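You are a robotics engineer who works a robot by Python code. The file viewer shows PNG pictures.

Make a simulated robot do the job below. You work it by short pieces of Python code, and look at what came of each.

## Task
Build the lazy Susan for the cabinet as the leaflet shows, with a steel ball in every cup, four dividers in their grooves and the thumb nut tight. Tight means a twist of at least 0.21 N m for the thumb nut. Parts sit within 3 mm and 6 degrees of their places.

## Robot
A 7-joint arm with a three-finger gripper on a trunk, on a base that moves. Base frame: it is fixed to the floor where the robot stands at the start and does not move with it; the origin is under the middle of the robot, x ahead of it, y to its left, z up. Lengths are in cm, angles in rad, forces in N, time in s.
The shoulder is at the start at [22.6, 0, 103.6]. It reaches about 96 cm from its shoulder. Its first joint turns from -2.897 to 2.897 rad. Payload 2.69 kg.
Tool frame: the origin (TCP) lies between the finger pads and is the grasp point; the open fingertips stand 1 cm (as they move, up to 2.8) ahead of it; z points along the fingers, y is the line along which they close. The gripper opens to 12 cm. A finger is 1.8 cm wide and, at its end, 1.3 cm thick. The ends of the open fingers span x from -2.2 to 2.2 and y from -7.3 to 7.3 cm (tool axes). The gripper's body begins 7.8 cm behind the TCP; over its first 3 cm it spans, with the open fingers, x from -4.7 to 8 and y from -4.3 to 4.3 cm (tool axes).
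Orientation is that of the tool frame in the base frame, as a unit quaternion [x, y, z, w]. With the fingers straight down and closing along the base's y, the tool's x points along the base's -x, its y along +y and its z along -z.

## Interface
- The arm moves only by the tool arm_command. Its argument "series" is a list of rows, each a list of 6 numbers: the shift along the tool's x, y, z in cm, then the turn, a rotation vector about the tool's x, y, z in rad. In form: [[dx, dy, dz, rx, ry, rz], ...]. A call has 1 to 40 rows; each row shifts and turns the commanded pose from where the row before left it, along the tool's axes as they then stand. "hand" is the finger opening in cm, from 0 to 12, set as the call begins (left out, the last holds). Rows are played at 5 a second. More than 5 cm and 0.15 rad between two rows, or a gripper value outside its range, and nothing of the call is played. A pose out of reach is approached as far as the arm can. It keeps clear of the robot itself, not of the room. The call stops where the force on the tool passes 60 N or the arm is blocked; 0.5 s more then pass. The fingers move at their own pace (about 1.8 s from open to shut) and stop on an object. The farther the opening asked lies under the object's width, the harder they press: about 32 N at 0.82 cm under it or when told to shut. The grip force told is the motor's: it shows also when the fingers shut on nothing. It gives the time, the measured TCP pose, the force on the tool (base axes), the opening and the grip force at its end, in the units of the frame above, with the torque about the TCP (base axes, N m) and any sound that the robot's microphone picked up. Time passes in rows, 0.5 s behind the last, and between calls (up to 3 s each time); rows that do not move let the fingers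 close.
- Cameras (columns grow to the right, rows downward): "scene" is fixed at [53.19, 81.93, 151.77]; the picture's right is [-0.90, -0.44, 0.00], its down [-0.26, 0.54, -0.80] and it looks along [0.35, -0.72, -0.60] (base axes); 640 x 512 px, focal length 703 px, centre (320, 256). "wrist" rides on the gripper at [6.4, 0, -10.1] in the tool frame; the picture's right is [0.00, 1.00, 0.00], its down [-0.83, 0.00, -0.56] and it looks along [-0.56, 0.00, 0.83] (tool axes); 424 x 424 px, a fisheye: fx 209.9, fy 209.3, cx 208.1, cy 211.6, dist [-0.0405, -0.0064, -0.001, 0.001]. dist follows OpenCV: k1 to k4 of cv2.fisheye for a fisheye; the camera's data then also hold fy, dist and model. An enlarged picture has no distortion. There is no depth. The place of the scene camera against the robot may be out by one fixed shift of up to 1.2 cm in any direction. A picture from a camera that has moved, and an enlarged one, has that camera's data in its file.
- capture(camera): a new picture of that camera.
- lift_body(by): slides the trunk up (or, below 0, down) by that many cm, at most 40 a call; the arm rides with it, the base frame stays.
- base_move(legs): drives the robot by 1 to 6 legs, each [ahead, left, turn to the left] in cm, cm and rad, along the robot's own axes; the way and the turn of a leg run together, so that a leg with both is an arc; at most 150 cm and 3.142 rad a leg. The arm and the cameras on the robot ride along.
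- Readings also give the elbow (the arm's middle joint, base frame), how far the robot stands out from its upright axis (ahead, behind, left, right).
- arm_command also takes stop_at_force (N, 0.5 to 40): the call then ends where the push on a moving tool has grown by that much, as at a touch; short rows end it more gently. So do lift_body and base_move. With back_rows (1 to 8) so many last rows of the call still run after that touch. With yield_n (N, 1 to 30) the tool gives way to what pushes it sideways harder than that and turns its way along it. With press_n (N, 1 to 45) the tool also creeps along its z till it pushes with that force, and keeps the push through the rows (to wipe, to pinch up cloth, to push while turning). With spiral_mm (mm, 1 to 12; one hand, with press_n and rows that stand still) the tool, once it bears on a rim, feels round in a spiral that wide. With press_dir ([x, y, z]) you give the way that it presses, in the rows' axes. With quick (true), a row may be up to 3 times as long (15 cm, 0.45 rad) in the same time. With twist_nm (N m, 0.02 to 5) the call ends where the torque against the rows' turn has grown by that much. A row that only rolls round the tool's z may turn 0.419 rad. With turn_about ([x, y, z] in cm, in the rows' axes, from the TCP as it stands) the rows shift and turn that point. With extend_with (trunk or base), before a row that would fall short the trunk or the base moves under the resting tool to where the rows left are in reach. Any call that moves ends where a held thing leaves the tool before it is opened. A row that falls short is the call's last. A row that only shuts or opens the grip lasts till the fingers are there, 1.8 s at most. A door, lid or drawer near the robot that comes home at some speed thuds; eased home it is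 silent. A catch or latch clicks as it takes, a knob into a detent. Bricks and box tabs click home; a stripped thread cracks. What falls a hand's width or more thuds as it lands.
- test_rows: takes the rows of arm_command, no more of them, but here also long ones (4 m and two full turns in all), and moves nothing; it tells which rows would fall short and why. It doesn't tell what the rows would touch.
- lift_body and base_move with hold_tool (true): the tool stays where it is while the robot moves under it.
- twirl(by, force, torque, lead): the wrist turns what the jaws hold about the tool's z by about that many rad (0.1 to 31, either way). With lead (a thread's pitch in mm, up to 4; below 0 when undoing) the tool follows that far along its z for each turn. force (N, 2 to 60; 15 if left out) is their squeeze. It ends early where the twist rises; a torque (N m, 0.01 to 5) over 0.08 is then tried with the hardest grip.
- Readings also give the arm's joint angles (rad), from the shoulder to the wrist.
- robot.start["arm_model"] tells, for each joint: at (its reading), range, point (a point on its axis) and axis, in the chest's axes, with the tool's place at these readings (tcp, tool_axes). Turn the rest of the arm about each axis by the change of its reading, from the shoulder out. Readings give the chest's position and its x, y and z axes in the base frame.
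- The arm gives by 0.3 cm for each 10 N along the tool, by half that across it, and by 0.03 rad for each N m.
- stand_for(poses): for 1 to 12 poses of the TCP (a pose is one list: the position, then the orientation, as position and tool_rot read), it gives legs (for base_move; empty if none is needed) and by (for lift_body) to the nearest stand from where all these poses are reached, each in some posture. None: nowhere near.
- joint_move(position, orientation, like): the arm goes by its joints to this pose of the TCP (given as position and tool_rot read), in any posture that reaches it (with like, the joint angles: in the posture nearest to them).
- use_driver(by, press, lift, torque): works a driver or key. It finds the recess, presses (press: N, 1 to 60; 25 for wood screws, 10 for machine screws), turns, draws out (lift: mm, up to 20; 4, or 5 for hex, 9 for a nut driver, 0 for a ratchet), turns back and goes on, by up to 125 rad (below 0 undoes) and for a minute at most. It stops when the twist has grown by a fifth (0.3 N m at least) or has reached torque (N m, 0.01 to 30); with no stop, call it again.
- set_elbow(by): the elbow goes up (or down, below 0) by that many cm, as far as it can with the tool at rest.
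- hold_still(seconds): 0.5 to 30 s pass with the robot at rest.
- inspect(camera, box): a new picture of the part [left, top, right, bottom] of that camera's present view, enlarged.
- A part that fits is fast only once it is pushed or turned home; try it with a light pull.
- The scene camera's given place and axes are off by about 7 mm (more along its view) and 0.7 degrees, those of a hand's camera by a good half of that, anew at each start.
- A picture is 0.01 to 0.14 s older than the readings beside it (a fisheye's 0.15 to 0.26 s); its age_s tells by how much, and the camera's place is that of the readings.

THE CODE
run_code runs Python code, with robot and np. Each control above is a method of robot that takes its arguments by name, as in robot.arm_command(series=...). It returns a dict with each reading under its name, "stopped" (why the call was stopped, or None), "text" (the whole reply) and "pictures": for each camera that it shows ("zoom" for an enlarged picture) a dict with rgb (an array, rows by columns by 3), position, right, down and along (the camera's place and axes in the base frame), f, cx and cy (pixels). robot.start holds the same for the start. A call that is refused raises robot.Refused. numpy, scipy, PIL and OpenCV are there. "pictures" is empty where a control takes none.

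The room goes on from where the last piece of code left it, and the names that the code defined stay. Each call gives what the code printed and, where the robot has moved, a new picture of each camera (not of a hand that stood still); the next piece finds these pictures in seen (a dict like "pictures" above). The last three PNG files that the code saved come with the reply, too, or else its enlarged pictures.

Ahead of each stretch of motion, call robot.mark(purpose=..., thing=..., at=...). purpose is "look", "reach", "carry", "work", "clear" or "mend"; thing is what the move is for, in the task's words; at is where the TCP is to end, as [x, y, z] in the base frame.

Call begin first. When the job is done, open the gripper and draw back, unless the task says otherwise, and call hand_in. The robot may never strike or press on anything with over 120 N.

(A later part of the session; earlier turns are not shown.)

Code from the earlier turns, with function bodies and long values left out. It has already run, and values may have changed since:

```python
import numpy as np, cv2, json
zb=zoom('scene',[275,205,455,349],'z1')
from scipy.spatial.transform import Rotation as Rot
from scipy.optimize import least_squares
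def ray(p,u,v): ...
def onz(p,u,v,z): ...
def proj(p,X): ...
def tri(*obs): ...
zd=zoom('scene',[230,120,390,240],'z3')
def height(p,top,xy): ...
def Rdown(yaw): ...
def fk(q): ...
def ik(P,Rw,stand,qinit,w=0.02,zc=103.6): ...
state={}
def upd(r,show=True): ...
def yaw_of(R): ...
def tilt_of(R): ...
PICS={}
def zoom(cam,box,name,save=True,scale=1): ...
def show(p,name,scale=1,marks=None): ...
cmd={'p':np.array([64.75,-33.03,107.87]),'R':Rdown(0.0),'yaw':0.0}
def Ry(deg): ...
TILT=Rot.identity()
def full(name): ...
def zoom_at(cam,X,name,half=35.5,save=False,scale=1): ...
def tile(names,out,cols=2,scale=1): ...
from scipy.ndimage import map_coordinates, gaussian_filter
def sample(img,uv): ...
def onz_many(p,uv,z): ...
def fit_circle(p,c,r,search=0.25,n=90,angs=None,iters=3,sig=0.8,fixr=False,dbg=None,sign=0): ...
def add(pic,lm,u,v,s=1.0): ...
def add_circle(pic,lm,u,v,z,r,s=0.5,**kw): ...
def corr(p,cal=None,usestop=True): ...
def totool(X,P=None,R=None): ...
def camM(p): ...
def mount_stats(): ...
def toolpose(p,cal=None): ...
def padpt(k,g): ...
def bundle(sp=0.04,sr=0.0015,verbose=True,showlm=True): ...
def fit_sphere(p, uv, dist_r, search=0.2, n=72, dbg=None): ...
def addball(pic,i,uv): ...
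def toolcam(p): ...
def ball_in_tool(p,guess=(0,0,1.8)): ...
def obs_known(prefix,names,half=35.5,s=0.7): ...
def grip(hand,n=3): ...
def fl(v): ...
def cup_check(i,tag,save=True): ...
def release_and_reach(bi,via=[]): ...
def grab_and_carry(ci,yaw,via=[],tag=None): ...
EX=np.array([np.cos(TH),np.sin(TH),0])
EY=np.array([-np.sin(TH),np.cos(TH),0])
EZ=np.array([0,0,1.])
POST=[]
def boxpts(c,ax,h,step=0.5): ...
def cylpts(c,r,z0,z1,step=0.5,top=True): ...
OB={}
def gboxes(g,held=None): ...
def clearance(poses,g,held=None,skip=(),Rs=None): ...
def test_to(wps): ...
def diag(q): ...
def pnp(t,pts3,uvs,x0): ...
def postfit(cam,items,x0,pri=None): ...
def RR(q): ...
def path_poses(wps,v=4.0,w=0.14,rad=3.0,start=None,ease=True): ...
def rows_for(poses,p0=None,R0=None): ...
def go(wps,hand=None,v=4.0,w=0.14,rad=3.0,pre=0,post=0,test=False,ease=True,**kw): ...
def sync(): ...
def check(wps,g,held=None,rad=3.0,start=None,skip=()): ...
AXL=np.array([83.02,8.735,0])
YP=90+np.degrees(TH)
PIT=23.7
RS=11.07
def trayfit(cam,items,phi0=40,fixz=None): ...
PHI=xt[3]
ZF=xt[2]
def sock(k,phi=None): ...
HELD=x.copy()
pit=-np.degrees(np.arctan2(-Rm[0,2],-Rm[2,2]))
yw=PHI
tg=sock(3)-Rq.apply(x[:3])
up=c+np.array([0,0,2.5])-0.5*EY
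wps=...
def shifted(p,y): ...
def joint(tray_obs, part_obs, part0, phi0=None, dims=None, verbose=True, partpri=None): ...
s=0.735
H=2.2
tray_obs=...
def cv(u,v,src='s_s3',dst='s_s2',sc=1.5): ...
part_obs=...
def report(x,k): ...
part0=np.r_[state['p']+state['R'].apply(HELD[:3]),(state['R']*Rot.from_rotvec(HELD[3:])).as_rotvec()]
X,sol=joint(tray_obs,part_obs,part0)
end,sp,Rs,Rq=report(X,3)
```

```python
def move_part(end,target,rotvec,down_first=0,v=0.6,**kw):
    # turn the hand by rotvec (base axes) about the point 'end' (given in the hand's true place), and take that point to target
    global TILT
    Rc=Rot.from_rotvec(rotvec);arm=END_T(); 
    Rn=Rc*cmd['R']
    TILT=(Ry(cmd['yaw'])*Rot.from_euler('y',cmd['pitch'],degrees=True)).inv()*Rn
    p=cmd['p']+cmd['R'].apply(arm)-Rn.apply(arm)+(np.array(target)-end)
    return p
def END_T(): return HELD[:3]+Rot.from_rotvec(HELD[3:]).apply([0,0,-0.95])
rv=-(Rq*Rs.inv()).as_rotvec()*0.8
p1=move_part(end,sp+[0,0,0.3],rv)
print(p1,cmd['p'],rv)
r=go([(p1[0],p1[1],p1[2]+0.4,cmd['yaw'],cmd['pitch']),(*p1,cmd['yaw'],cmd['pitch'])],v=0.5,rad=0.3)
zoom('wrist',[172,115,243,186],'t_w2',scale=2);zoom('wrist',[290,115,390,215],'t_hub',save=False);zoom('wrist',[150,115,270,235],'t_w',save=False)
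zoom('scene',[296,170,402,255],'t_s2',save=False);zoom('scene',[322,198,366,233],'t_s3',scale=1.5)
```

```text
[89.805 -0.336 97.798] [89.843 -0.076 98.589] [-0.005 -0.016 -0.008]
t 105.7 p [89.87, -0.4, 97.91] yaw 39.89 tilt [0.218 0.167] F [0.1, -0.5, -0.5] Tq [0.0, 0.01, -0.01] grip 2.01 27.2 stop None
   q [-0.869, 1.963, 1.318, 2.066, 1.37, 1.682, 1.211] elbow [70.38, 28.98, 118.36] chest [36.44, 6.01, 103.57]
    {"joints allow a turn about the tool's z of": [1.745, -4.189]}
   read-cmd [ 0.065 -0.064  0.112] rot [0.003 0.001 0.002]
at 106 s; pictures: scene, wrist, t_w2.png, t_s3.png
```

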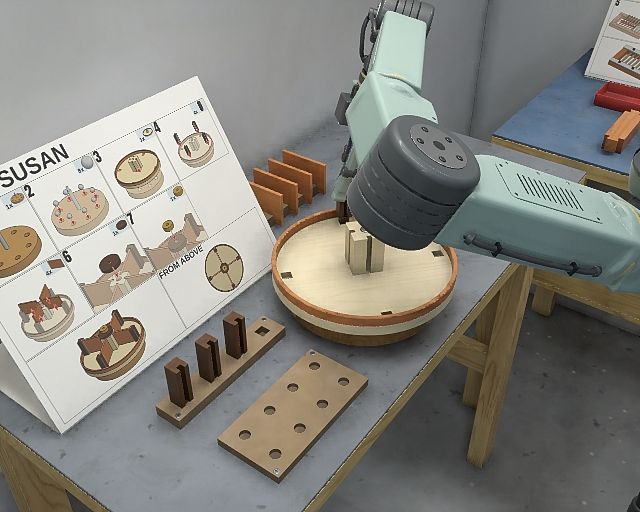

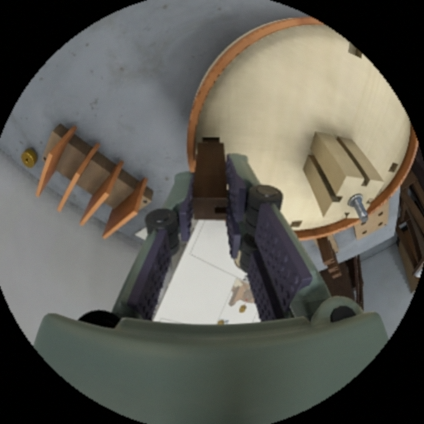

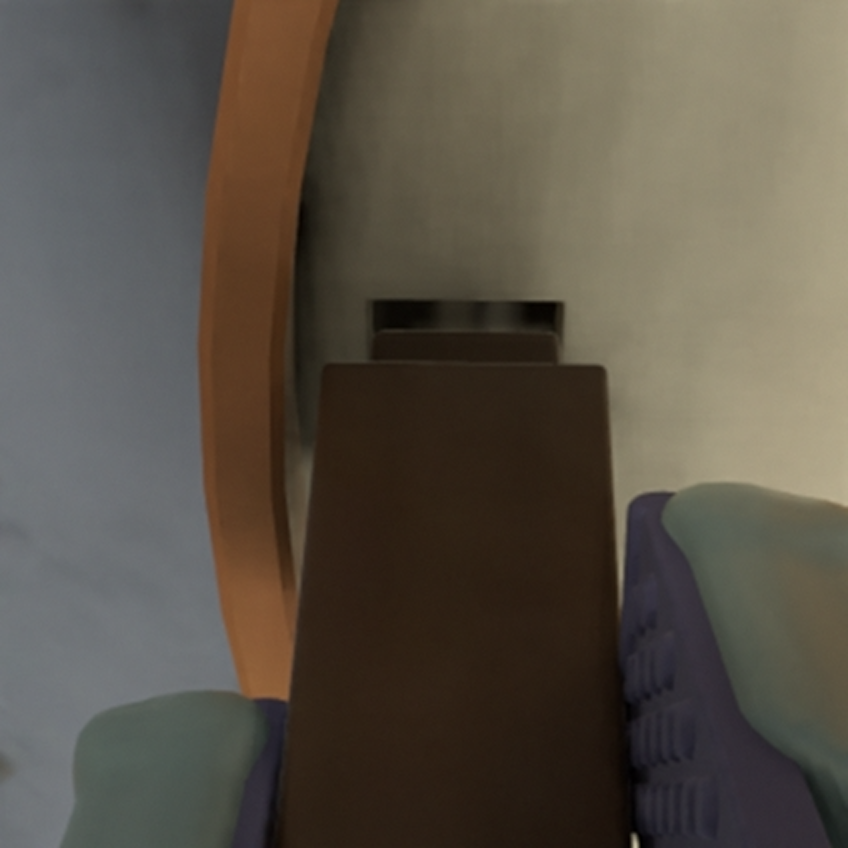

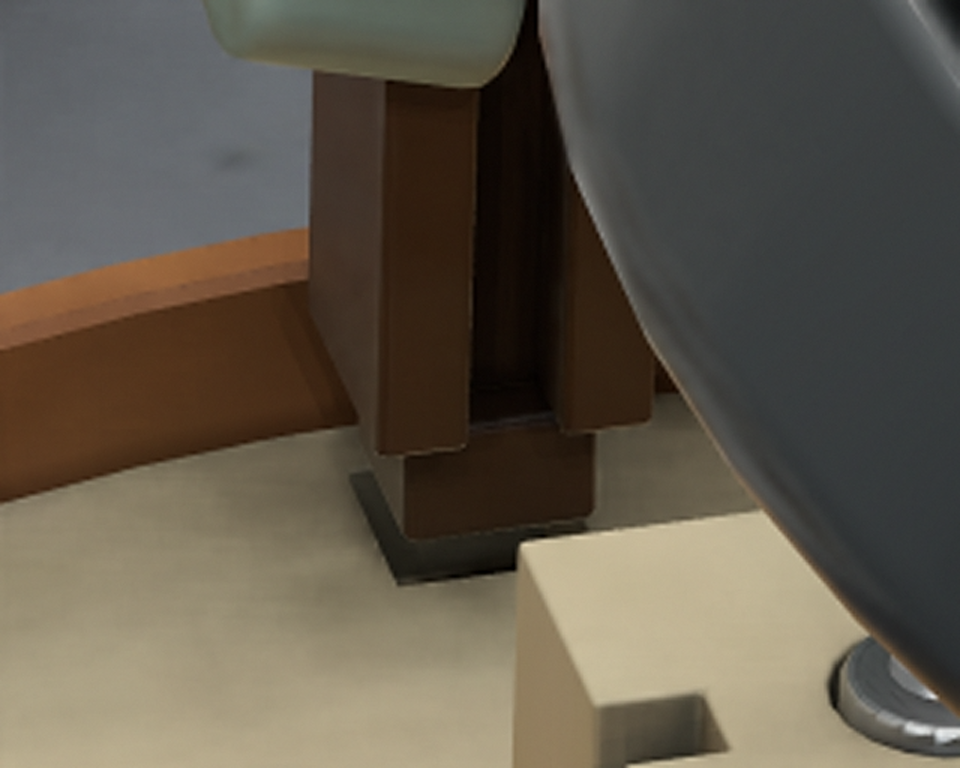

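```python
c=cmd['p'].copy();z0=state['p'][2]
robot.mark(purpose='work',thing='post',at=fl(c-[0,0,1.35]))
r=go([(c[0],c[1],c[2]-1.7,cmd['yaw'],cmd['pitch'])],v=0.25,stop_at_force=5,ease=False)
print('sank',z0-state['p'][2])
zoom('wrist',[172,115,243,186],'u_w2',scale=1.5);zoom('scene',[322,198,366,233],'u_s3',scale=1.5)
```

```text
t 107.7 p [89.79, -0.2, 96.83] yaw 39.93 tilt [0.218 0.161] F [-0.4, 0.2, 0.0] Tq [0.04, 0.02, -0.01] grip 2.01 27.2 stop stopped in row 7: the force on the tool changed by as much as was asked; the commanded pose now lies on the row's line, as far along as the tool got
   q [-0.871, 1.95, 1.339, 2.084, 1.393, 1.663, 1.201] elbow [70.59, 28.87, 117.53] chest [36.42, 6.02, 103.56]
    {"joints allow a turn about the tool's z of": [1.745, -4.189], 'stopped in row 7': "the force on the tool changed by as much as was asked; the commanded pose now lies on the row's line, as far along as the tool got"}
sank 1.0799999999999983
at 108 s; pictures: scene, wrist, u_w2.png, u_s3.png
```

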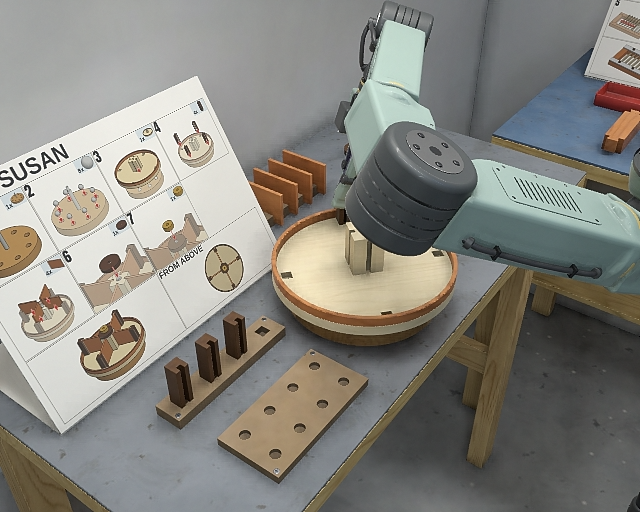

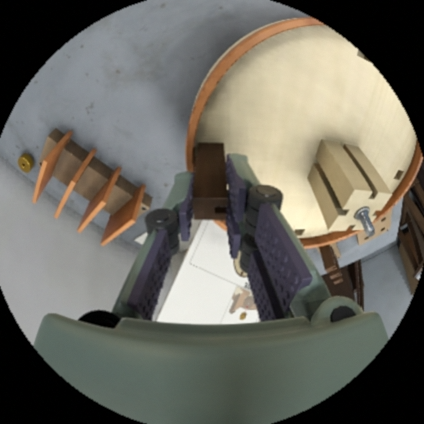

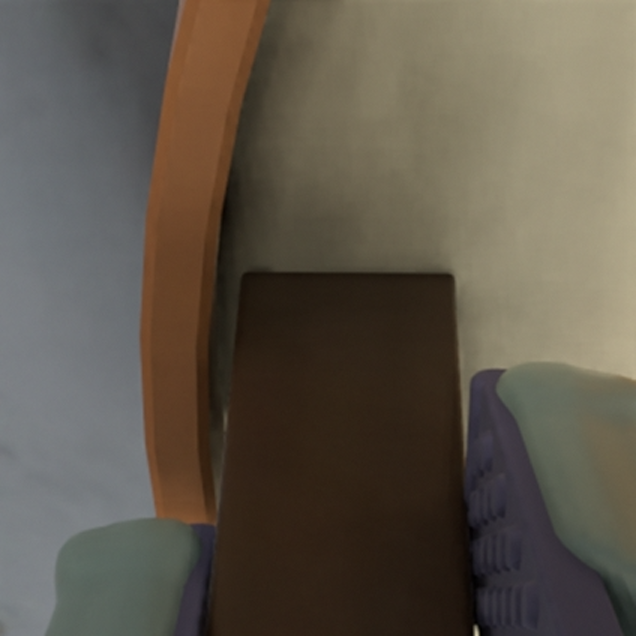

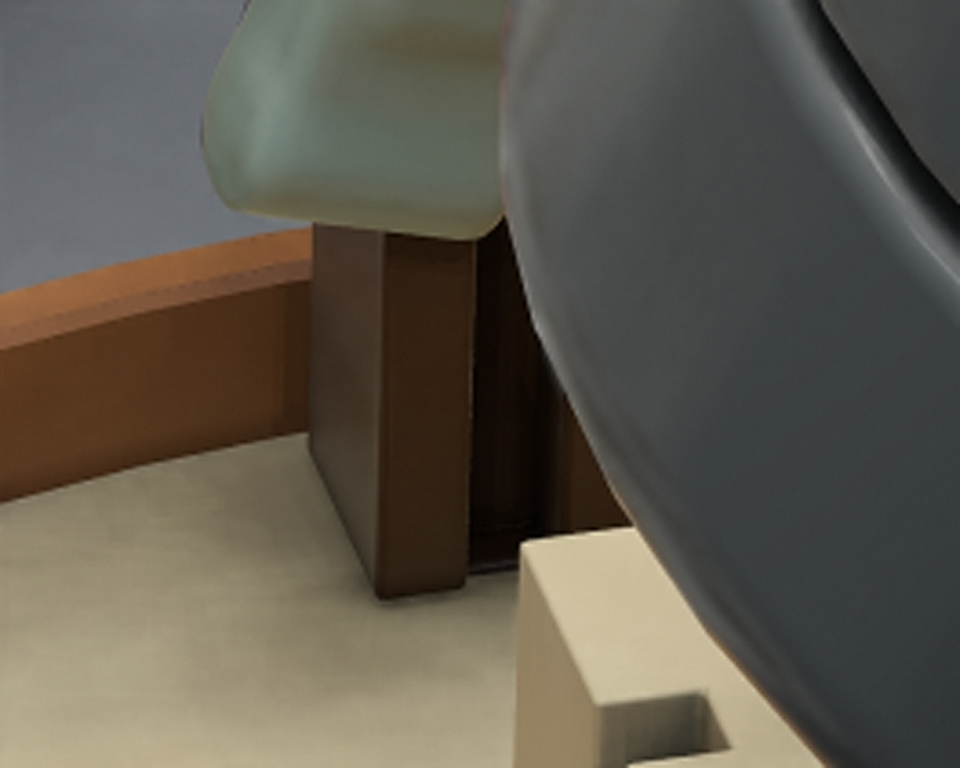

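```python
cs=corr(PICS['u_s3']);Rs3=Rot.from_euler('z',X[9]+270,degrees=True)
print('seated corners',proj(cs,[sp+Rs3.apply(q) for q in [(-1,1,0),(1,1,0)]])*1.5,'socket',proj(cs,[sp+Rs3.apply(q) for q in [(-.735,.735,0)]])*1.5)
dn=state['R'].inv().apply([0,0,-1.]);z0=state['p'].copy()
r=upd(robot.arm_command(series=[[0.]*6]*6,press_n=12,press_dir=[float(v) for v in dn]));print(r['text']);print(state['p']-z0)
zoom('scene',[322,198,366,233],'v_s3',scale=1.5)
```

```text
seated corners [[378.394 616.035]
 [308.103 460.719]] socket [[405.654 590.401]]
t 109.1 p [89.72, -0.36, 96.63] yaw 39.91 tilt [0.22  0.166] F [-1.7, 2.0, 12.1] Tq [0.14, 0.1, -0.01] grip 2.01 26.4 stop None
   q [-0.867, 1.95, 1.342, 2.084, 1.395, 1.665, 1.197] elbow [70.72, 29.07, 117.74] chest [36.51, 6.03, 103.62]
    {'mean force': [-1.02, 2.23, 10.16], "joints allow a turn about the tool's z of": [1.745, -4.189]}
clock: 109.1
position: [89.72, -0.36, 96.63]
tool_rot: [-0.337, 0.931, 0.041, 0.133]
wrist_force: [-1.7, 2.0, 12.1]
mean force: [-1.02, 2.23, 10.16]
torque: [0.14, 0.1, -0.01]
grip_width: 2.01
grip_force: 26.4
joint angles: [-0.867, 1.95, 1.342, 2.084, 1.395, 1.665, 1.197]
elbow: [70.72, 29.07, 117.74]
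joints allow a turn about the tool's z of: [1.745, -4.189]
trunk travel left (down, up): [-61.3, 0.0]
robot x, y, heading: [24.06, 5.81, -0.001]
stands out: [68.5, 30.6, 30.6, 30.6]
chest position: [36.51, 6.03, 103.62]
chest axes: [[1.0, -0.0007, 0.001], [0.0007, 1.0, -0.0003], [-0.001, 0.0003, 1.0]]
[-0.07 -0.16 -0.2 ]
at 109 s; pictures: scene, wrist, v_s3.png
```

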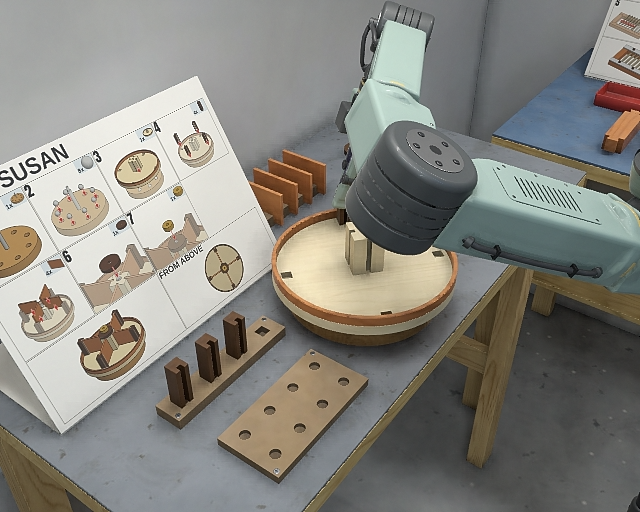

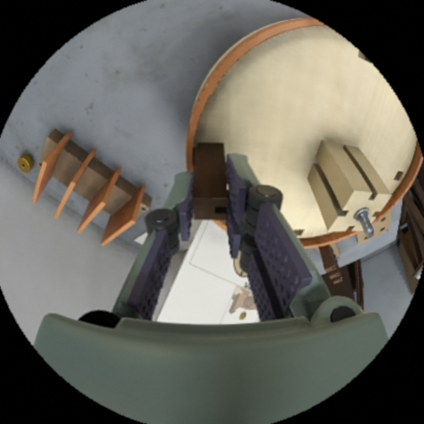

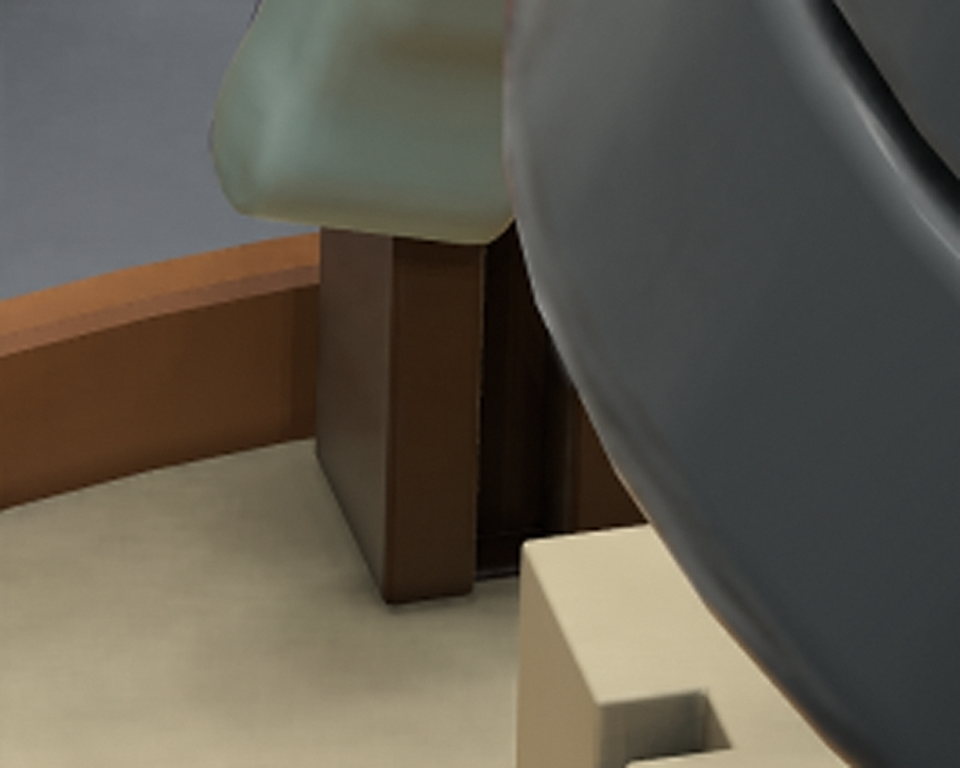

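```python
upv=state['R'].inv().apply([0,0,1.]);z0=state['p'].copy()
r=upd(robot.arm_command(series=[[*map(float,upv*0.3),0,0,0]]*2+[[0.]*6]*3));print(state['p']-z0)
zoom('scene',[322,198,366,233],'w_s3',scale=1.5)
```

```text
t 110.2 p [89.69, -0.34, 96.85] yaw 40.02 tilt [0.217 0.163] F [-0.4, 0.5, -0.9] Tq [0.07, 0.04, 0.01] grip 2.01 27.3 stop None
   q [-0.871, 1.951, 1.337, 2.084, 1.389, 1.665, 1.199] elbow [70.78, 29.23, 117.72] chest [36.56, 6.1, 103.56]
    {'mean force': [-0.13, 0.74, 0.03], "joints allow a turn about the tool's z of": [1.745, -4.189]}
[-0.03  0.02  0.22]
at 110 s; pictures: scene, wrist, w_s3.png
```

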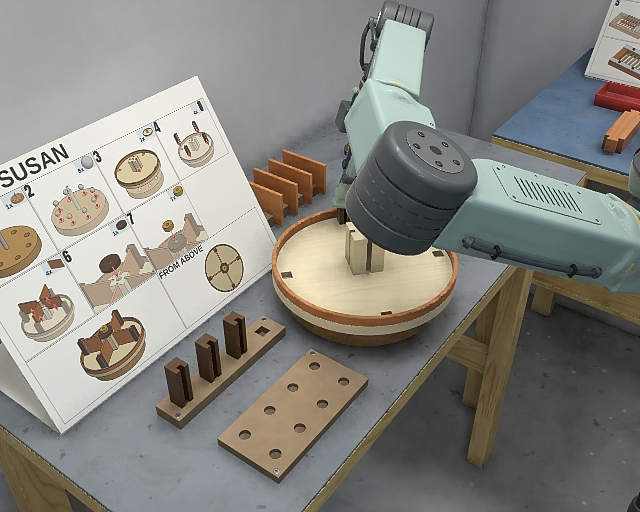

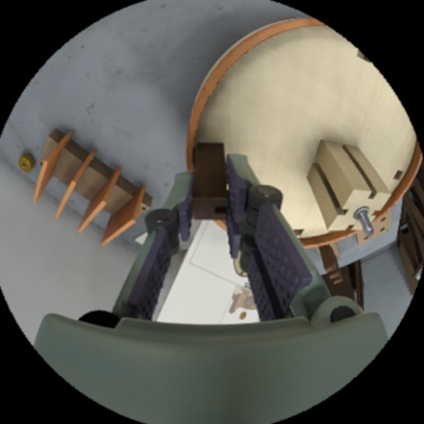

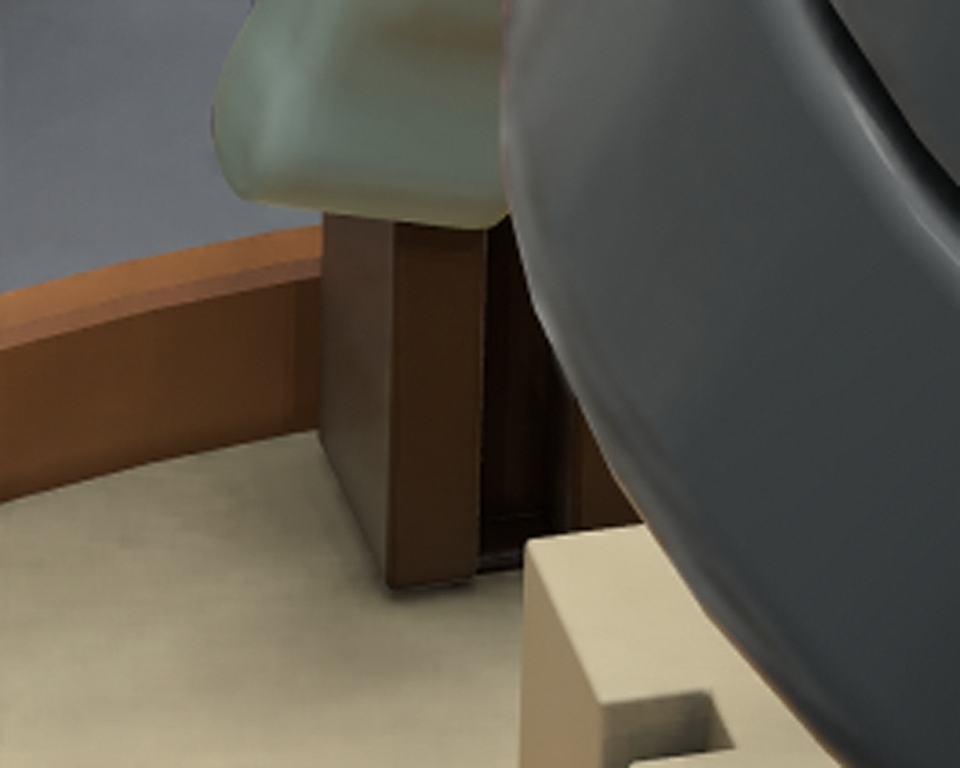

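```python
sync()
cs=corr(PICS['s_s1'])
PT_=[]
for q in [[(291,196),(331,162),(377,185),(335,217)],[(181,285),(225,248),(272,274),(226,309)],[(61,380),(109,342),(156,371),(107,407)]]:
    c=np.array([onz(cs,*p,92.92) for p in q]);PT_.append(c.mean(0));e=c[1]-c[0]+c[2]-c[3];print(c.mean(0),np.degrees(np.arctan2(-e[1],-e[0])))
for i in (1,2,3): POST[i]=PT_[i-1];OB['post%d'%i]=boxpts(POST[i]-[0,0,3],[EX,EY,EZ],np.array([1,1,3.]))
del OB['post0']
def placed(k): OB['set%d'%k]=boxpts(sock(k)+[0,0,3],Rot.from_euler('z',PHI,degrees=True).as_matrix().T,np.array([1,1,3.]))
placed(3)
robot.mark(purpose='clear',thing='post',at=fl(cmd['p']+[0,0,5]))
dn=state['R'].inv().apply([0,0,-0.1])
r=upd(robot.arm_command(series=[[*map(float,dn),0,0,0],[0.]*6],hand=3.4));cmd['p']=cmd['p']-[0,0,0.1]
TILT=Rot.identity()
c=cmd['p'].copy();P=POST[1]
wps=[(c[0],c[1],101.8,40,-15),(92.5,15,101,62,-5),(P[0],P[1],99,YP,0),(P[0],P[1],96.6,YP,0)]
k=check(wps,3.4,rad=[2,5,2])
robot.mark(purpose='reach',thing='post',at=fl([P[0],P[1],92.6]))
r=go(wps,v=3.3,rad=[2,5,2])
zoom('wrist',[165,115,255,205],'x_w',scale=2)
zoom('scene',[296,170,402,255],'x_s')
```

```text
[92.048 28.457 92.92 ] 80.66990743805293
[92.78  33.361 92.92 ] 80.44214558317475
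[93.558 38.283 92.92 ] 78.82651456138744
t 110.8 p [89.81, -0.32, 96.76] yaw 40.02 tilt [0.217 0.163] F [0.3, 0.9, -0.4] Tq [-0.01, -0.01, 0.03] grip 3.44 0.1 stop None
   q [-0.871, 1.95, 1.339, 2.084, 1.391, 1.663, 1.199] elbow [70.78, 29.23, 117.72] chest [36.56, 6.09, 103.57]
    {"joints allow a turn about the tool's z of": [1.745, -4.189]}
clear {'post1': (1.4, [92.0, 28.5, 96.6, 80.8, 0.0]), 'post2': (2.2, [92.0, 28.5, 96.6, 80.8, 0.0]), 'axle': (3.9, [91.2, 8.0, 101.4, 51.9, -9.6]), 'tray': (3.0, [89.7, -0.3, 97.7, 40.0, -15.3]), 'hub': (2.3, [91.2, 8.0, 101.4, 51.9, -9.6]), 'set3': (0.5, [89.7, -0.3, 97.7, 40.0, -15.3])}
t 113.8 p [92.16, 28.47, 96.65] yaw 80.83 tilt [0.    0.003] F [-0.6, 0.2, 0.3] Tq [0.02, -0.02, -0.02] grip 3.44 0.0 stop None
   q [-1.326, 1.796, 1.349, 1.676, 1.319, 1.761, 1.332] elbow [58.57, 39.23, 112.57] chest [36.56, 6.09, 103.57]
    {"joints allow a turn about the tool's z of": [1.571, -2.443]}
   read-cmd [0.112 0.013 0.05 ] rot [ 0.003 -0.    -0.   ]
at 114 s; pictures: scene, wrist, x_w.png, x_s.png
```

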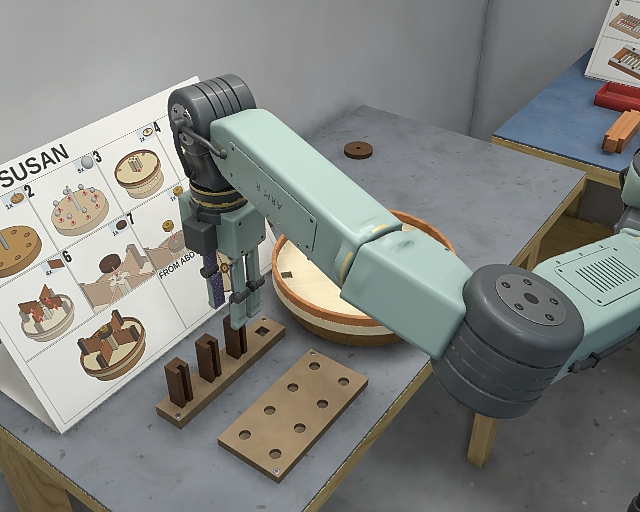

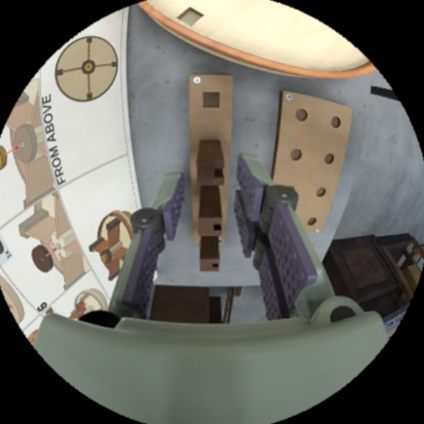

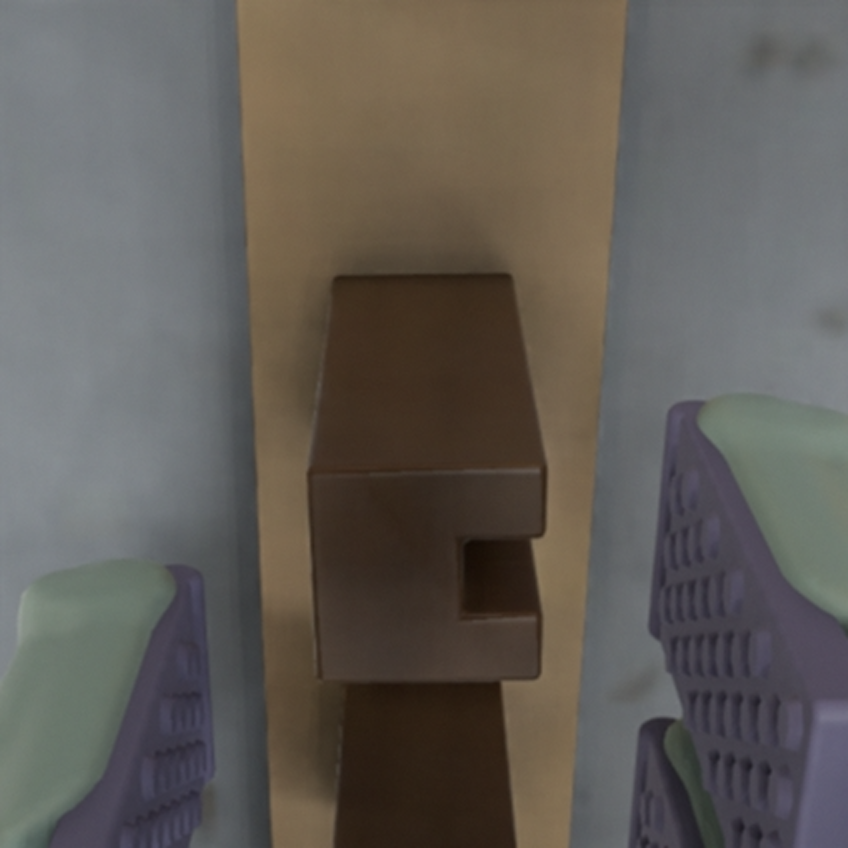

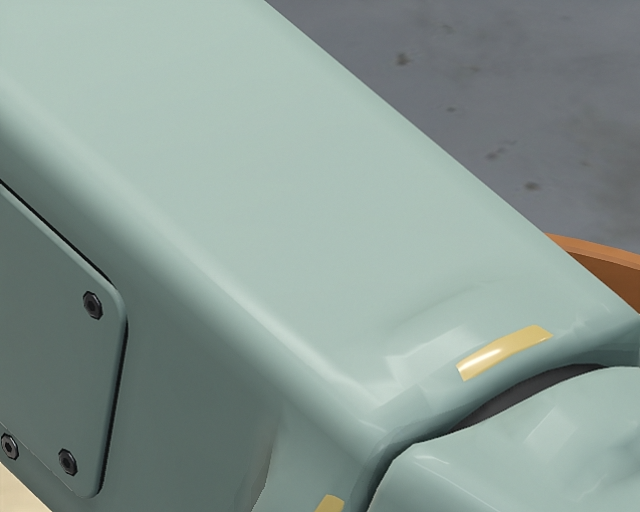

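```python
def seg(a,b,n=8,m=0.12):
    a=np.array(a,float);b=np.array(b,float);t=np.linspace(m,1-m,n)[:,None];d=(b-a)/np.linalg.norm(b-a)
    return np.hstack([a+(b-a)*t,np.tile(d,(n,1))])
def arc(r,z,a0,a1,n=20,c=(0,0)):
    a=np.radians(np.linspace(a0,a1,n));return np.stack([c[0]+r*np.cos(a),c[1]+r*np.sin(a),np.full(n,z),-np.sin(a),np.cos(a),np.zeros(n)],1)
_blur={}
def blurred(n):
    key=(n,id(PICS[n]['rgb']))
    if key not in _blur: _blur[key]=gaussian_filter(np.sqrt(PICS[n]['rgb'].astype(float)+8)*12,(0.9,0.9,0))
    return _blur[key]
def edgefit(groups,model,x0,prior,searches=(14,7,3.5,2.5),out=None,gmin=0.6,oscale=2):
    # groups: list of (pic, key, samples); model(x) -> (cams{pic}, frames{key:(R,t)})
    x=np.array(x0,float)
    for sr in searches:
        cams,fr=model(x);data=[]
        for n,k,Sm in groups:
            R,t=fr[k];P=R.apply(Sm[:,:3])+t;uv=proj(cams[n],P);d=proj(cams[n],P+0.05*R.apply(Sm[:,3:]))-uv
            nr=np.stack([-d[:,1],d[:,0]],1);nr/=np.linalg.norm(nr,axis=1)[:,None];tg=np.stack([nr[:,1],-nr[:,0]],1)
            img=blurred(n);Hh,Ww=img.shape[:2];ts=np.arange(-sr-0.5,sr+0.51,0.5)
            U=uv[:,None,:]+ts[None,:,None]*nr[:,None,:]
            ok=(U.min((1,2))>2)&(U[:,:,0].max(1)<Ww-2)&(U[:,:,1].max(1)<Hh-2)
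            prof=sum(sample(img,U+o*tg[:,None,:]) for o in(-1.5,0,1.5))/3
            g=np.linalg.norm(np.gradient(prof,0.5,axis=1),axis=2)
            gw=g*np.exp(-0.5*(ts/(sr*1.0))**2)
            kk=np.argmax(gw[:,1:-1],1)+1;ii=np.arange(len(kk))
            for _ in range(3):
                kk=np.clip(kk+(g[ii,np.minimum(kk+1,len(ts)-1)]>g[ii,kk])*1-(g[ii,kk-1]>g[ii,kk])*1,1,len(ts)-2)
            a,b,c=g[ii,kk-1],g[ii,kk],g[ii,kk+1];den=a-2*b+c
            off=np.where(den<0,0.5*(a-c)/np.minimum(den,-1e-9),0).clip(-1,1)
            ok&=(b>gmin)&(b>=a)&(b>=c)
            E=uv+(ts[kk]+0.5*off)[:,None]*nr
            data.append((n,k,Sm[ok],E[ok],nr[ok]))
        def f(x):
            cams,fr=model(x)
            return np.concatenate([((proj(cams[n],fr[k][0].apply(Sm[:,:3])+fr[k][1])-E)*nr).sum(1)/1.0 for n,k,Sm,E,nr in data if len(Sm)]+[prior(x)])
        npri=len(prior(x));wts=None
        for _ in range(4):
            r0=f(x);w=np.ones_like(r0);w[:len(r0)-npri]=1/np.sqrt(1+(r0[:len(r0)-npri]/max(0.8,sr/3))**2)
            s=least_squares(lambda y:f(y)*w*np.r_[np.full(len(r0)-npri,0.6),np.ones(npri)],x,method='lm',max_nfev=200);x=s.x
    r0=f(x)[:-npri] if npri else f(x)
    print('edges',len(r0),'of',sum(len(g[2]) for g in groups),'median res %.2f'%np.median(np.abs(r0)))
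    if out:
        cams,fr=model(x);ims=[]
        for n in dict.fromkeys(g[0] for g in groups):
            im=cv2.resize(PICS[n]['rgb'],None,fx=oscale,fy=oscale,interpolation=cv2.INTER_CUBIC)
            for nn,k,Sm in groups:
                if nn==n:
                    for u in proj(cams[n],fr[k][0].apply(Sm[:,:3])+fr[k][1]):
                        if np.abs(u).max()<3000: cv2.circle(im,(int(u[0]*oscale),int(u[1]*oscale)),1,(255,0,0) if k=='tray' else (0,255,0),-1)
            ims.append(im)
        tile(ims,out,cols=min(2,len(ims)))
    return x,np.sqrt(np.diag(np.linalg.inv(s.jac.T@s.jac)))
PL=5.97
def post_edges(held=False):
    e=[seg((1,-1,0),(-1,-1,0)),seg((1,1,PL),(-1,1,PL)),seg((1,-1,PL),(1,1,PL)),seg((-1,-1,PL),(-1,-.36,PL),3,.25),seg((-1,1,PL),(-1,.36,PL),3,.25),
       seg((1,-1,0),(1,-1,PL),14),seg((-1,-1,0),(-1,-1,PL),14),seg((1,-1,PL),(-1,-1,PL),4)]
    return np.vstack(e)
RP0=Rot.from_matrix([[0,-1,0],[-1,0,0],[0,0,-1]])
def fit_post_tool(pics,base,sz=0.15,out='fit',srot=0.02,**kw):
    def model(x): return {n:toolcam(PICS[n]) for n in pics},{'p':(Rot.from_rotvec(x[3:])*RP0,x[:3])}
    x0=np.r_[base,0,0,0]
    return edgefit([(n,'p',post_edges()) for n in pics],model,x0,lambda x:np.r_[(x[:3]-x0[:3])/[0.5,0.5,sz],x[3:5]/srot,x[5]/0.05],out=out,**kw)
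xp,sd=fit_post_tool(['x_w'],totool(POST[1]-[0,0,PL]),srot=0.004);print(xp,sd,totool(POST[1]-[0,0,PL]))
```

```text
edges 61 of 62 median res 0.66
[ 0.169  0.025  9.877  0.     0.003 -0.02 ] [0.024 0.017 0.062 0.003 0.003 0.01 ] [0.058 0.106 9.7  ]
at 114 s; pictures: fit.png
```

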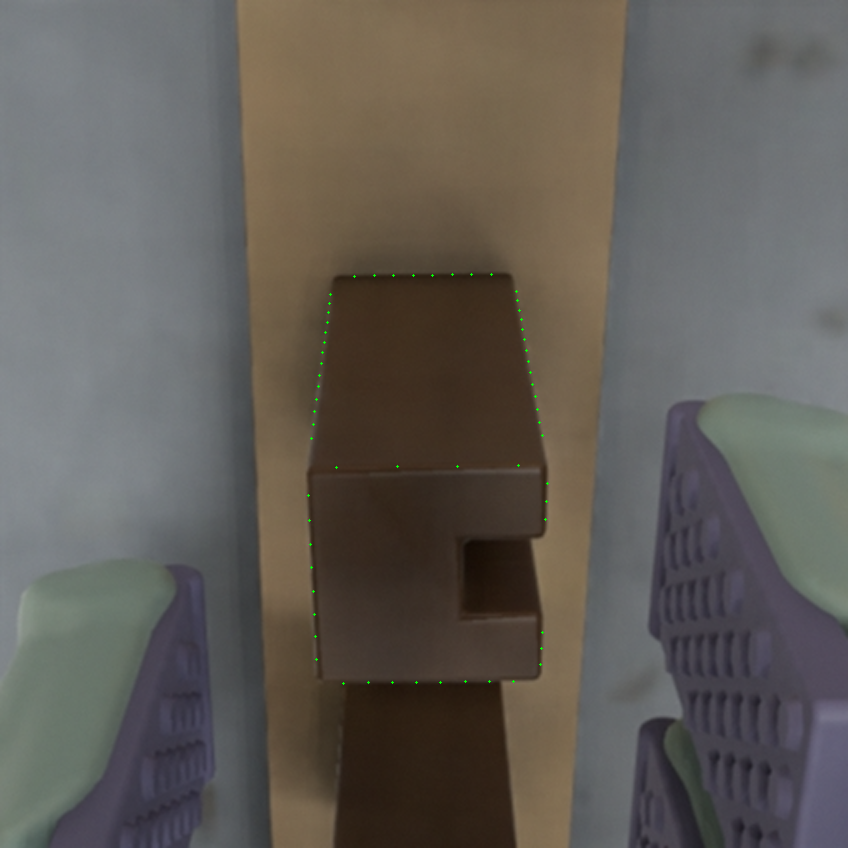

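```python
def descend_grip(xp,depth):
    m=cmd['p']+cmd['R'].apply([xp[0],xp[1],0]);y=cmd['yaw']-np.degrees(xp[5])*0.7
    go([(m[0],m[1],m[2]-1.5,y,0),(m[0],m[1],m[2]-depth,y,0)],v=1.8,rad=1)
    return grip(1.1,3)
r=descend_grip(xp,4.1)
zoom('wrist',[165,130,255,220],'y_w',save=False)
HP,sd=fit_post_tool(['y_w'],[0,0,5.7],srot=0.01);print(HP,sd)
def plan_place(k,HP,hov,phi=None):
    phi=PHI if phi is None else phi
    yw=phi+90*k+90+np.degrees(HP[5]); yw=yw-360 if yw>300 else yw
    tg=sock(k,phi)-Ry(yw).apply(HP[:3]);return tg+[0,0,hov],yw
tg,yw=plan_place(2,HP,1.5);c=cmd['p'].copy()
wps=[(c[0],c[1],100.5,cmd['yaw'],0),(76.5,19,100.5,25,0),(72.5,9,100.5,-20,0),(tg[0],tg[1],100.5,yw,0),(*tg,yw,0)]
HELDB=((-1,1),(-1,1),(-0.3,6.6))
k=check(wps,2.0,held=HELDB,rad=[2,5,5,1.3],skip=('post1',));go(wps,rad=[2,5,5,1.3],test=True);print(tg,yw)
```

```text
t 115.1 p [92.09, 28.33, 92.55] yaw 81.40 tilt [0.002 0.004] F [0.5, -0.4, -1.2] Tq [-0.05, -0.01, 0.03] grip 3.44 0.1 stop None
   q [-1.335, 1.747, 1.403, 1.724, 1.372, 1.705, 1.3] elbow [58.21, 39.8, 110.34] chest [36.55, 6.1, 103.57]
    {"joints allow a turn about the tool's z of": [1.571, -3.316]}
   read-cmd [0.093 0.036 0.05 ] rot [ 0.004 -0.002 -0.005]
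t 116.5 p [92.08, 28.33, 92.54] yaw 81.40 tilt [0.002 0.004] F [-1.0, 0.0, 0.7] Tq [0.02, 0.06, 0.0] grip 2.01 25.5 stop None
   q [-1.335, 1.747, 1.405, 1.724, 1.372, 1.707, 1.3] elbow [57.95, 39.53, 110.56] chest [36.55, 6.09, 103.57]
    {'mean force': [-0.27, 0.03, -0.01], "joints allow a turn about the tool's z of": [1.571, -3.316]}
edges 48 of 62 median res 0.41
[ 0.006  0.009  5.557 -0.007  0.009  0.001] [0.022 0.018 0.061 0.004 0.003 0.009]
clear {'post2': (1.9, [92.0, 28.3, 93.5, 81.7, 0.0]), 'tray': (0.6, [74.5, 1.6, 98.1, -49.9, 0.0]), 'hub': (3.9, [73.2, 7.4, 100.5, -26.3, 0.0])}
21 rows every row is in reach
[74.544  1.6   98.091] -49.899111980932446
at 117 s; pictures: scene, wrist, fit.png
```

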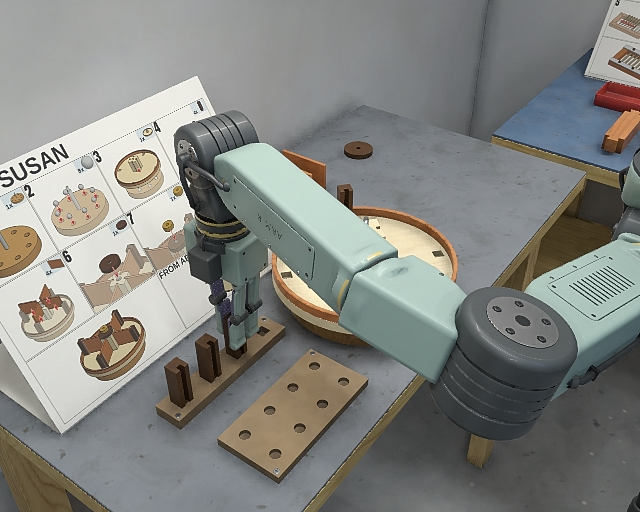

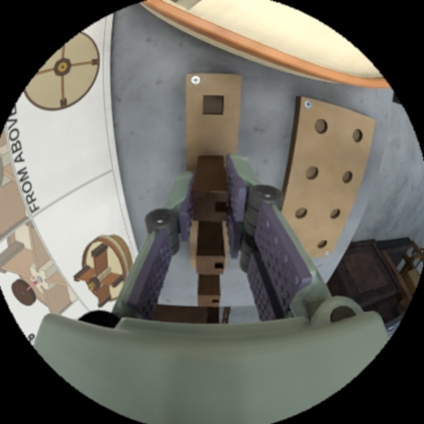

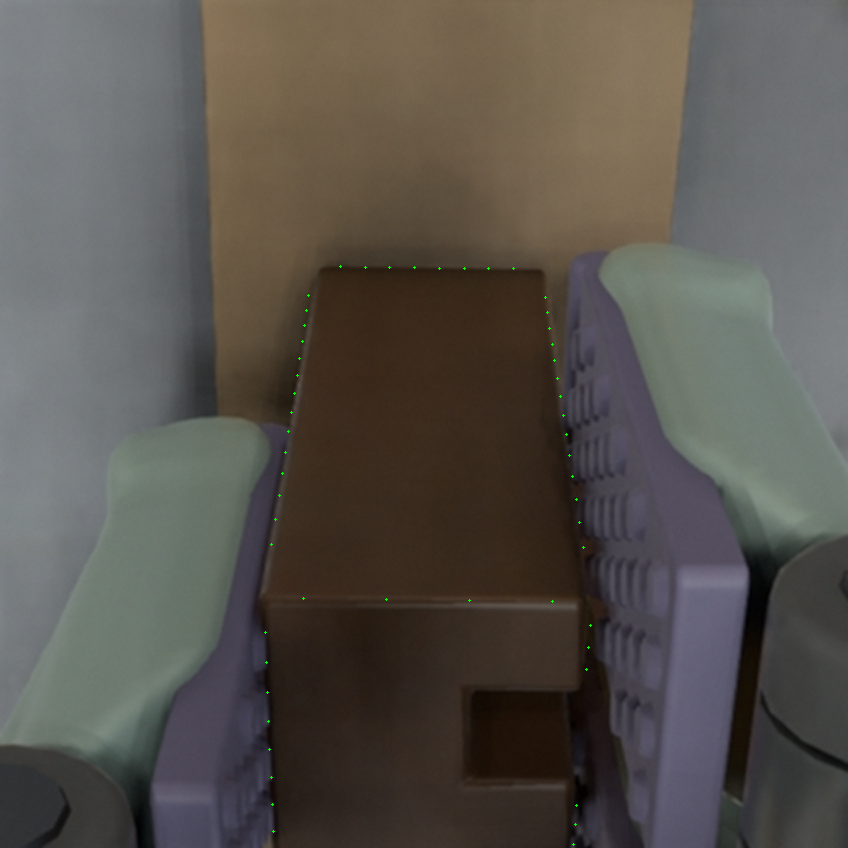

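```python
robot.mark(purpose='carry',thing='post',at=fl(tg-[0,0,1.5]))
r=go(wps,v=3.3,rad=[2,5,5,1.3])
def shots(tag):
    zoom('wrist',[172,125,243,196],tag+'a',save=False);zoom('wrist',[160,130,265,235],tag+'b',save=False)
    zoom_at('wrist',AXL+[0,0,94.5],tag+'c',half=48)
    zoom('wrist',[165,50,265,150],tag+'d',save=False)
shots('z')
tile(['za','zb' if False else PICS['zb']['rgb'],'zc','zd'],'t1')
```

```text
t 121.3 p [74.81, 1.57, 97.96] yaw -49.95 tilt [-0.002 -0.004] F [0.5, -0.5, 0.4] Tq [0.01, 0.0, -0.01] grip 2.01 25.5 stop None
   q [-1.101, 1.791, 1.056, 2.374, 1.042, 1.744, 2.634] elbow [65.02, 35.52, 113.46] chest [36.62, 6.04, 104.01]
    {"joints allow a turn about the tool's z of": [0.524, -1.222]}
   read-cmd [ 0.266 -0.03  -0.131] rot [-0.004  0.002 -0.001]
at 121 s; pictures: scene, wrist, t1.png
```

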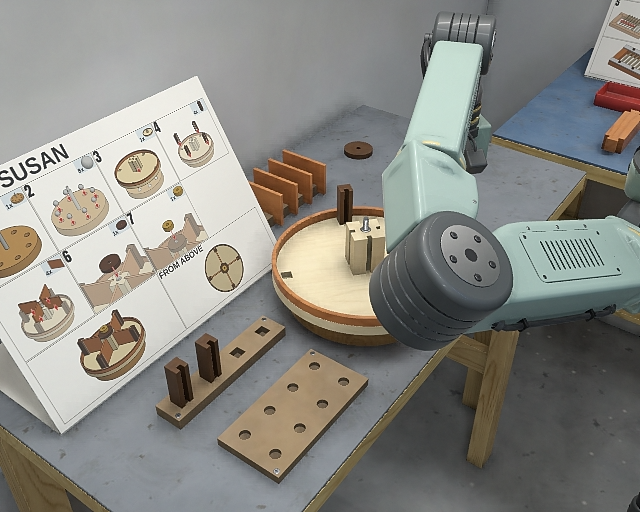

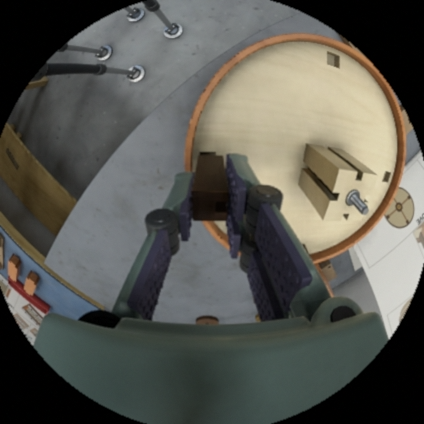

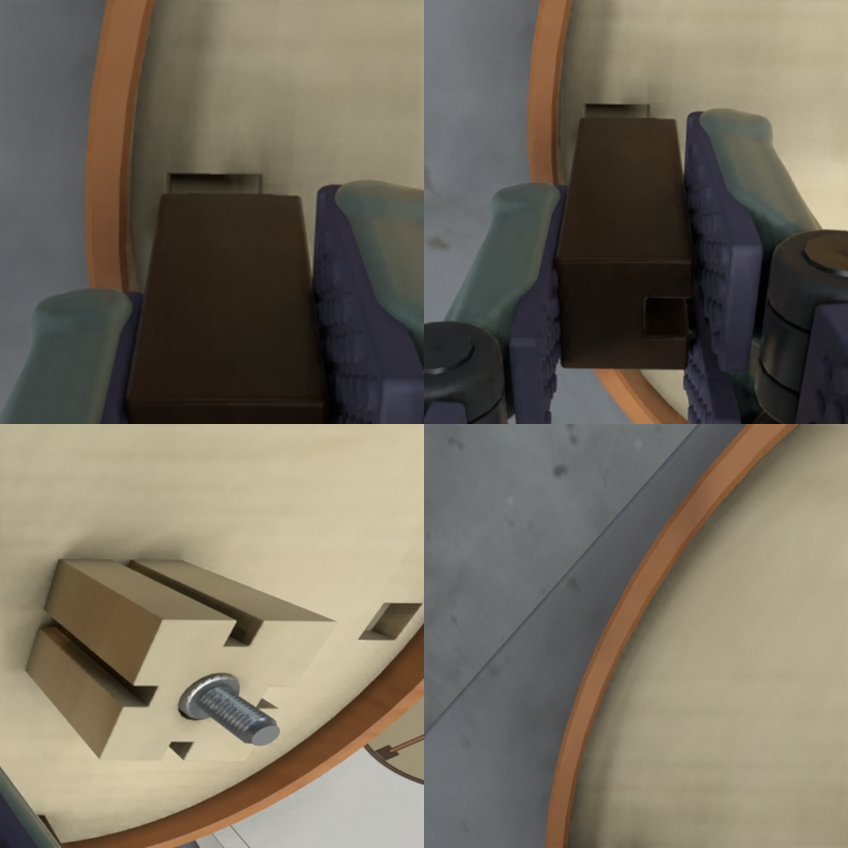

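```python
for s_ in 'abcd': PICS['A'+s_]=PICS.pop('z'+s_)
PICS['zb']=zb;PICS['zd']=zd
s=0.735;H=2.2;G=0.34;HH=5.99
def sq(c,s,z=0,n=5): 
    P=[(c[0]-s,c[1]-s,z),(c[0]+s,c[1]-s,z),(c[0]+s,c[1]+s,z),(c[0]-s,c[1]+s,z)];return np.vstack([seg(P[i],P[(i+1)%4],n,0.2) for i in range(4)])
def hub_edges_post():
    return np.vstack([seg((H,-H,0),(G,-H,0),5),seg((-G,-H,0),(-H,-H,0),5),seg((H,-H,0),(H,-G,0),5),seg((H,G,0),(H,H,0),5),
      seg((H,-H,HH),(G,-H,HH),5),seg((-G,-H,HH),(-H,-H,HH),5),seg((H,-H,HH),(H,-G,HH),5),seg((H,G,HH),(H,H,HH),5),
      seg((H,H,0),(H,H,HH),8),seg((-H,-H,0),(-H,-H,HH),8),seg((H,-H,0),(H,-H,HH),8)])
def fit_post_socket(tag,k,HP,opp=True,out='fit',searches=(22,10,4,2.5),side=None):
    Rs=Rot.from_euler('z',PHI+90*k,degrees=True);Rt=state['R'].inv()*Rs
    t0=totool(sock(k))
    def model(x):
        R=Rot.from_rotvec(x[3:6])*Rt
        return {tag+c:toolcam(PICS[tag+c]) for c in 'abc'},{'tray':(R,x[:3]-R.apply([RS,0,0])),'p':(Rot.from_rotvec(x[9:12])*RP0,x[6:9])}
    x0=np.r_[t0,0,0,0,HP]
    near=np.vstack([seg((RS-s,-s,0),(RS+s,-s,0),10),seg((RS-s,-s,0),(RS-s,-s+.25,0),4,.2),seg((RS+s,-s,0),(RS+s,-s+.25,0),4,.2)])
    hub=np.vstack([hub_edges_post()]+([sq((-RS,0),s)] if opp else []))
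    pri=lambda x:np.r_[(x[:3]-t0)/0.3,x[3:5]/0.004,x[5]/0.03,(x[6:9]-HP[:3])/[0.1,0.1,0.06],(x[9:12]-HP[3:])/0.01]
    x,sd=edgefit([(tag+'c','tray',hub)],model,x0,pri,searches=searches[:2])
    x,sd=edgefit([(tag+'a','tray',near),(tag+'c','tray',hub),(tag+'b','p',post_edges()),(tag+'a','p',post_edges()[:8])],model,x,pri,searches=(7,)+searches[2:],out=out,oscale=1.5)
    _,fr=model(x);R=fr['tray'][0];Rq=fr['p'][0];end=x[6:9]+Rq.apply([0,0,-0.95])
    d=R.inv().apply(end-x[:3]);rot=(R.inv()*Rq).as_rotvec()
    print('tenon end - socket (radial,tang,up)',d,'rot',rot,'sd',sd[:3],sd[6:9],'tray rot',x[3:6],'post',x[6:])
    return x,d,rot,R
XS,d,rot,Rtray=fit_post_socket('A',2,HP)
```

```text
edges 80 of 84 median res 0.51
edges 170 of 172 median res 0.37
tenon end - socket (radial,tang,up) [-0.237  0.055  0.559] rot [-0.005  0.009  0.004] sd [0.011 0.01  0.024] [0.014 0.017 0.035] tray rot [0.001 0.003 0.003] post [ 0.003  0.034  5.614 -0.012  0.01  -0.001]
at 121 s; pictures: fit.png
```

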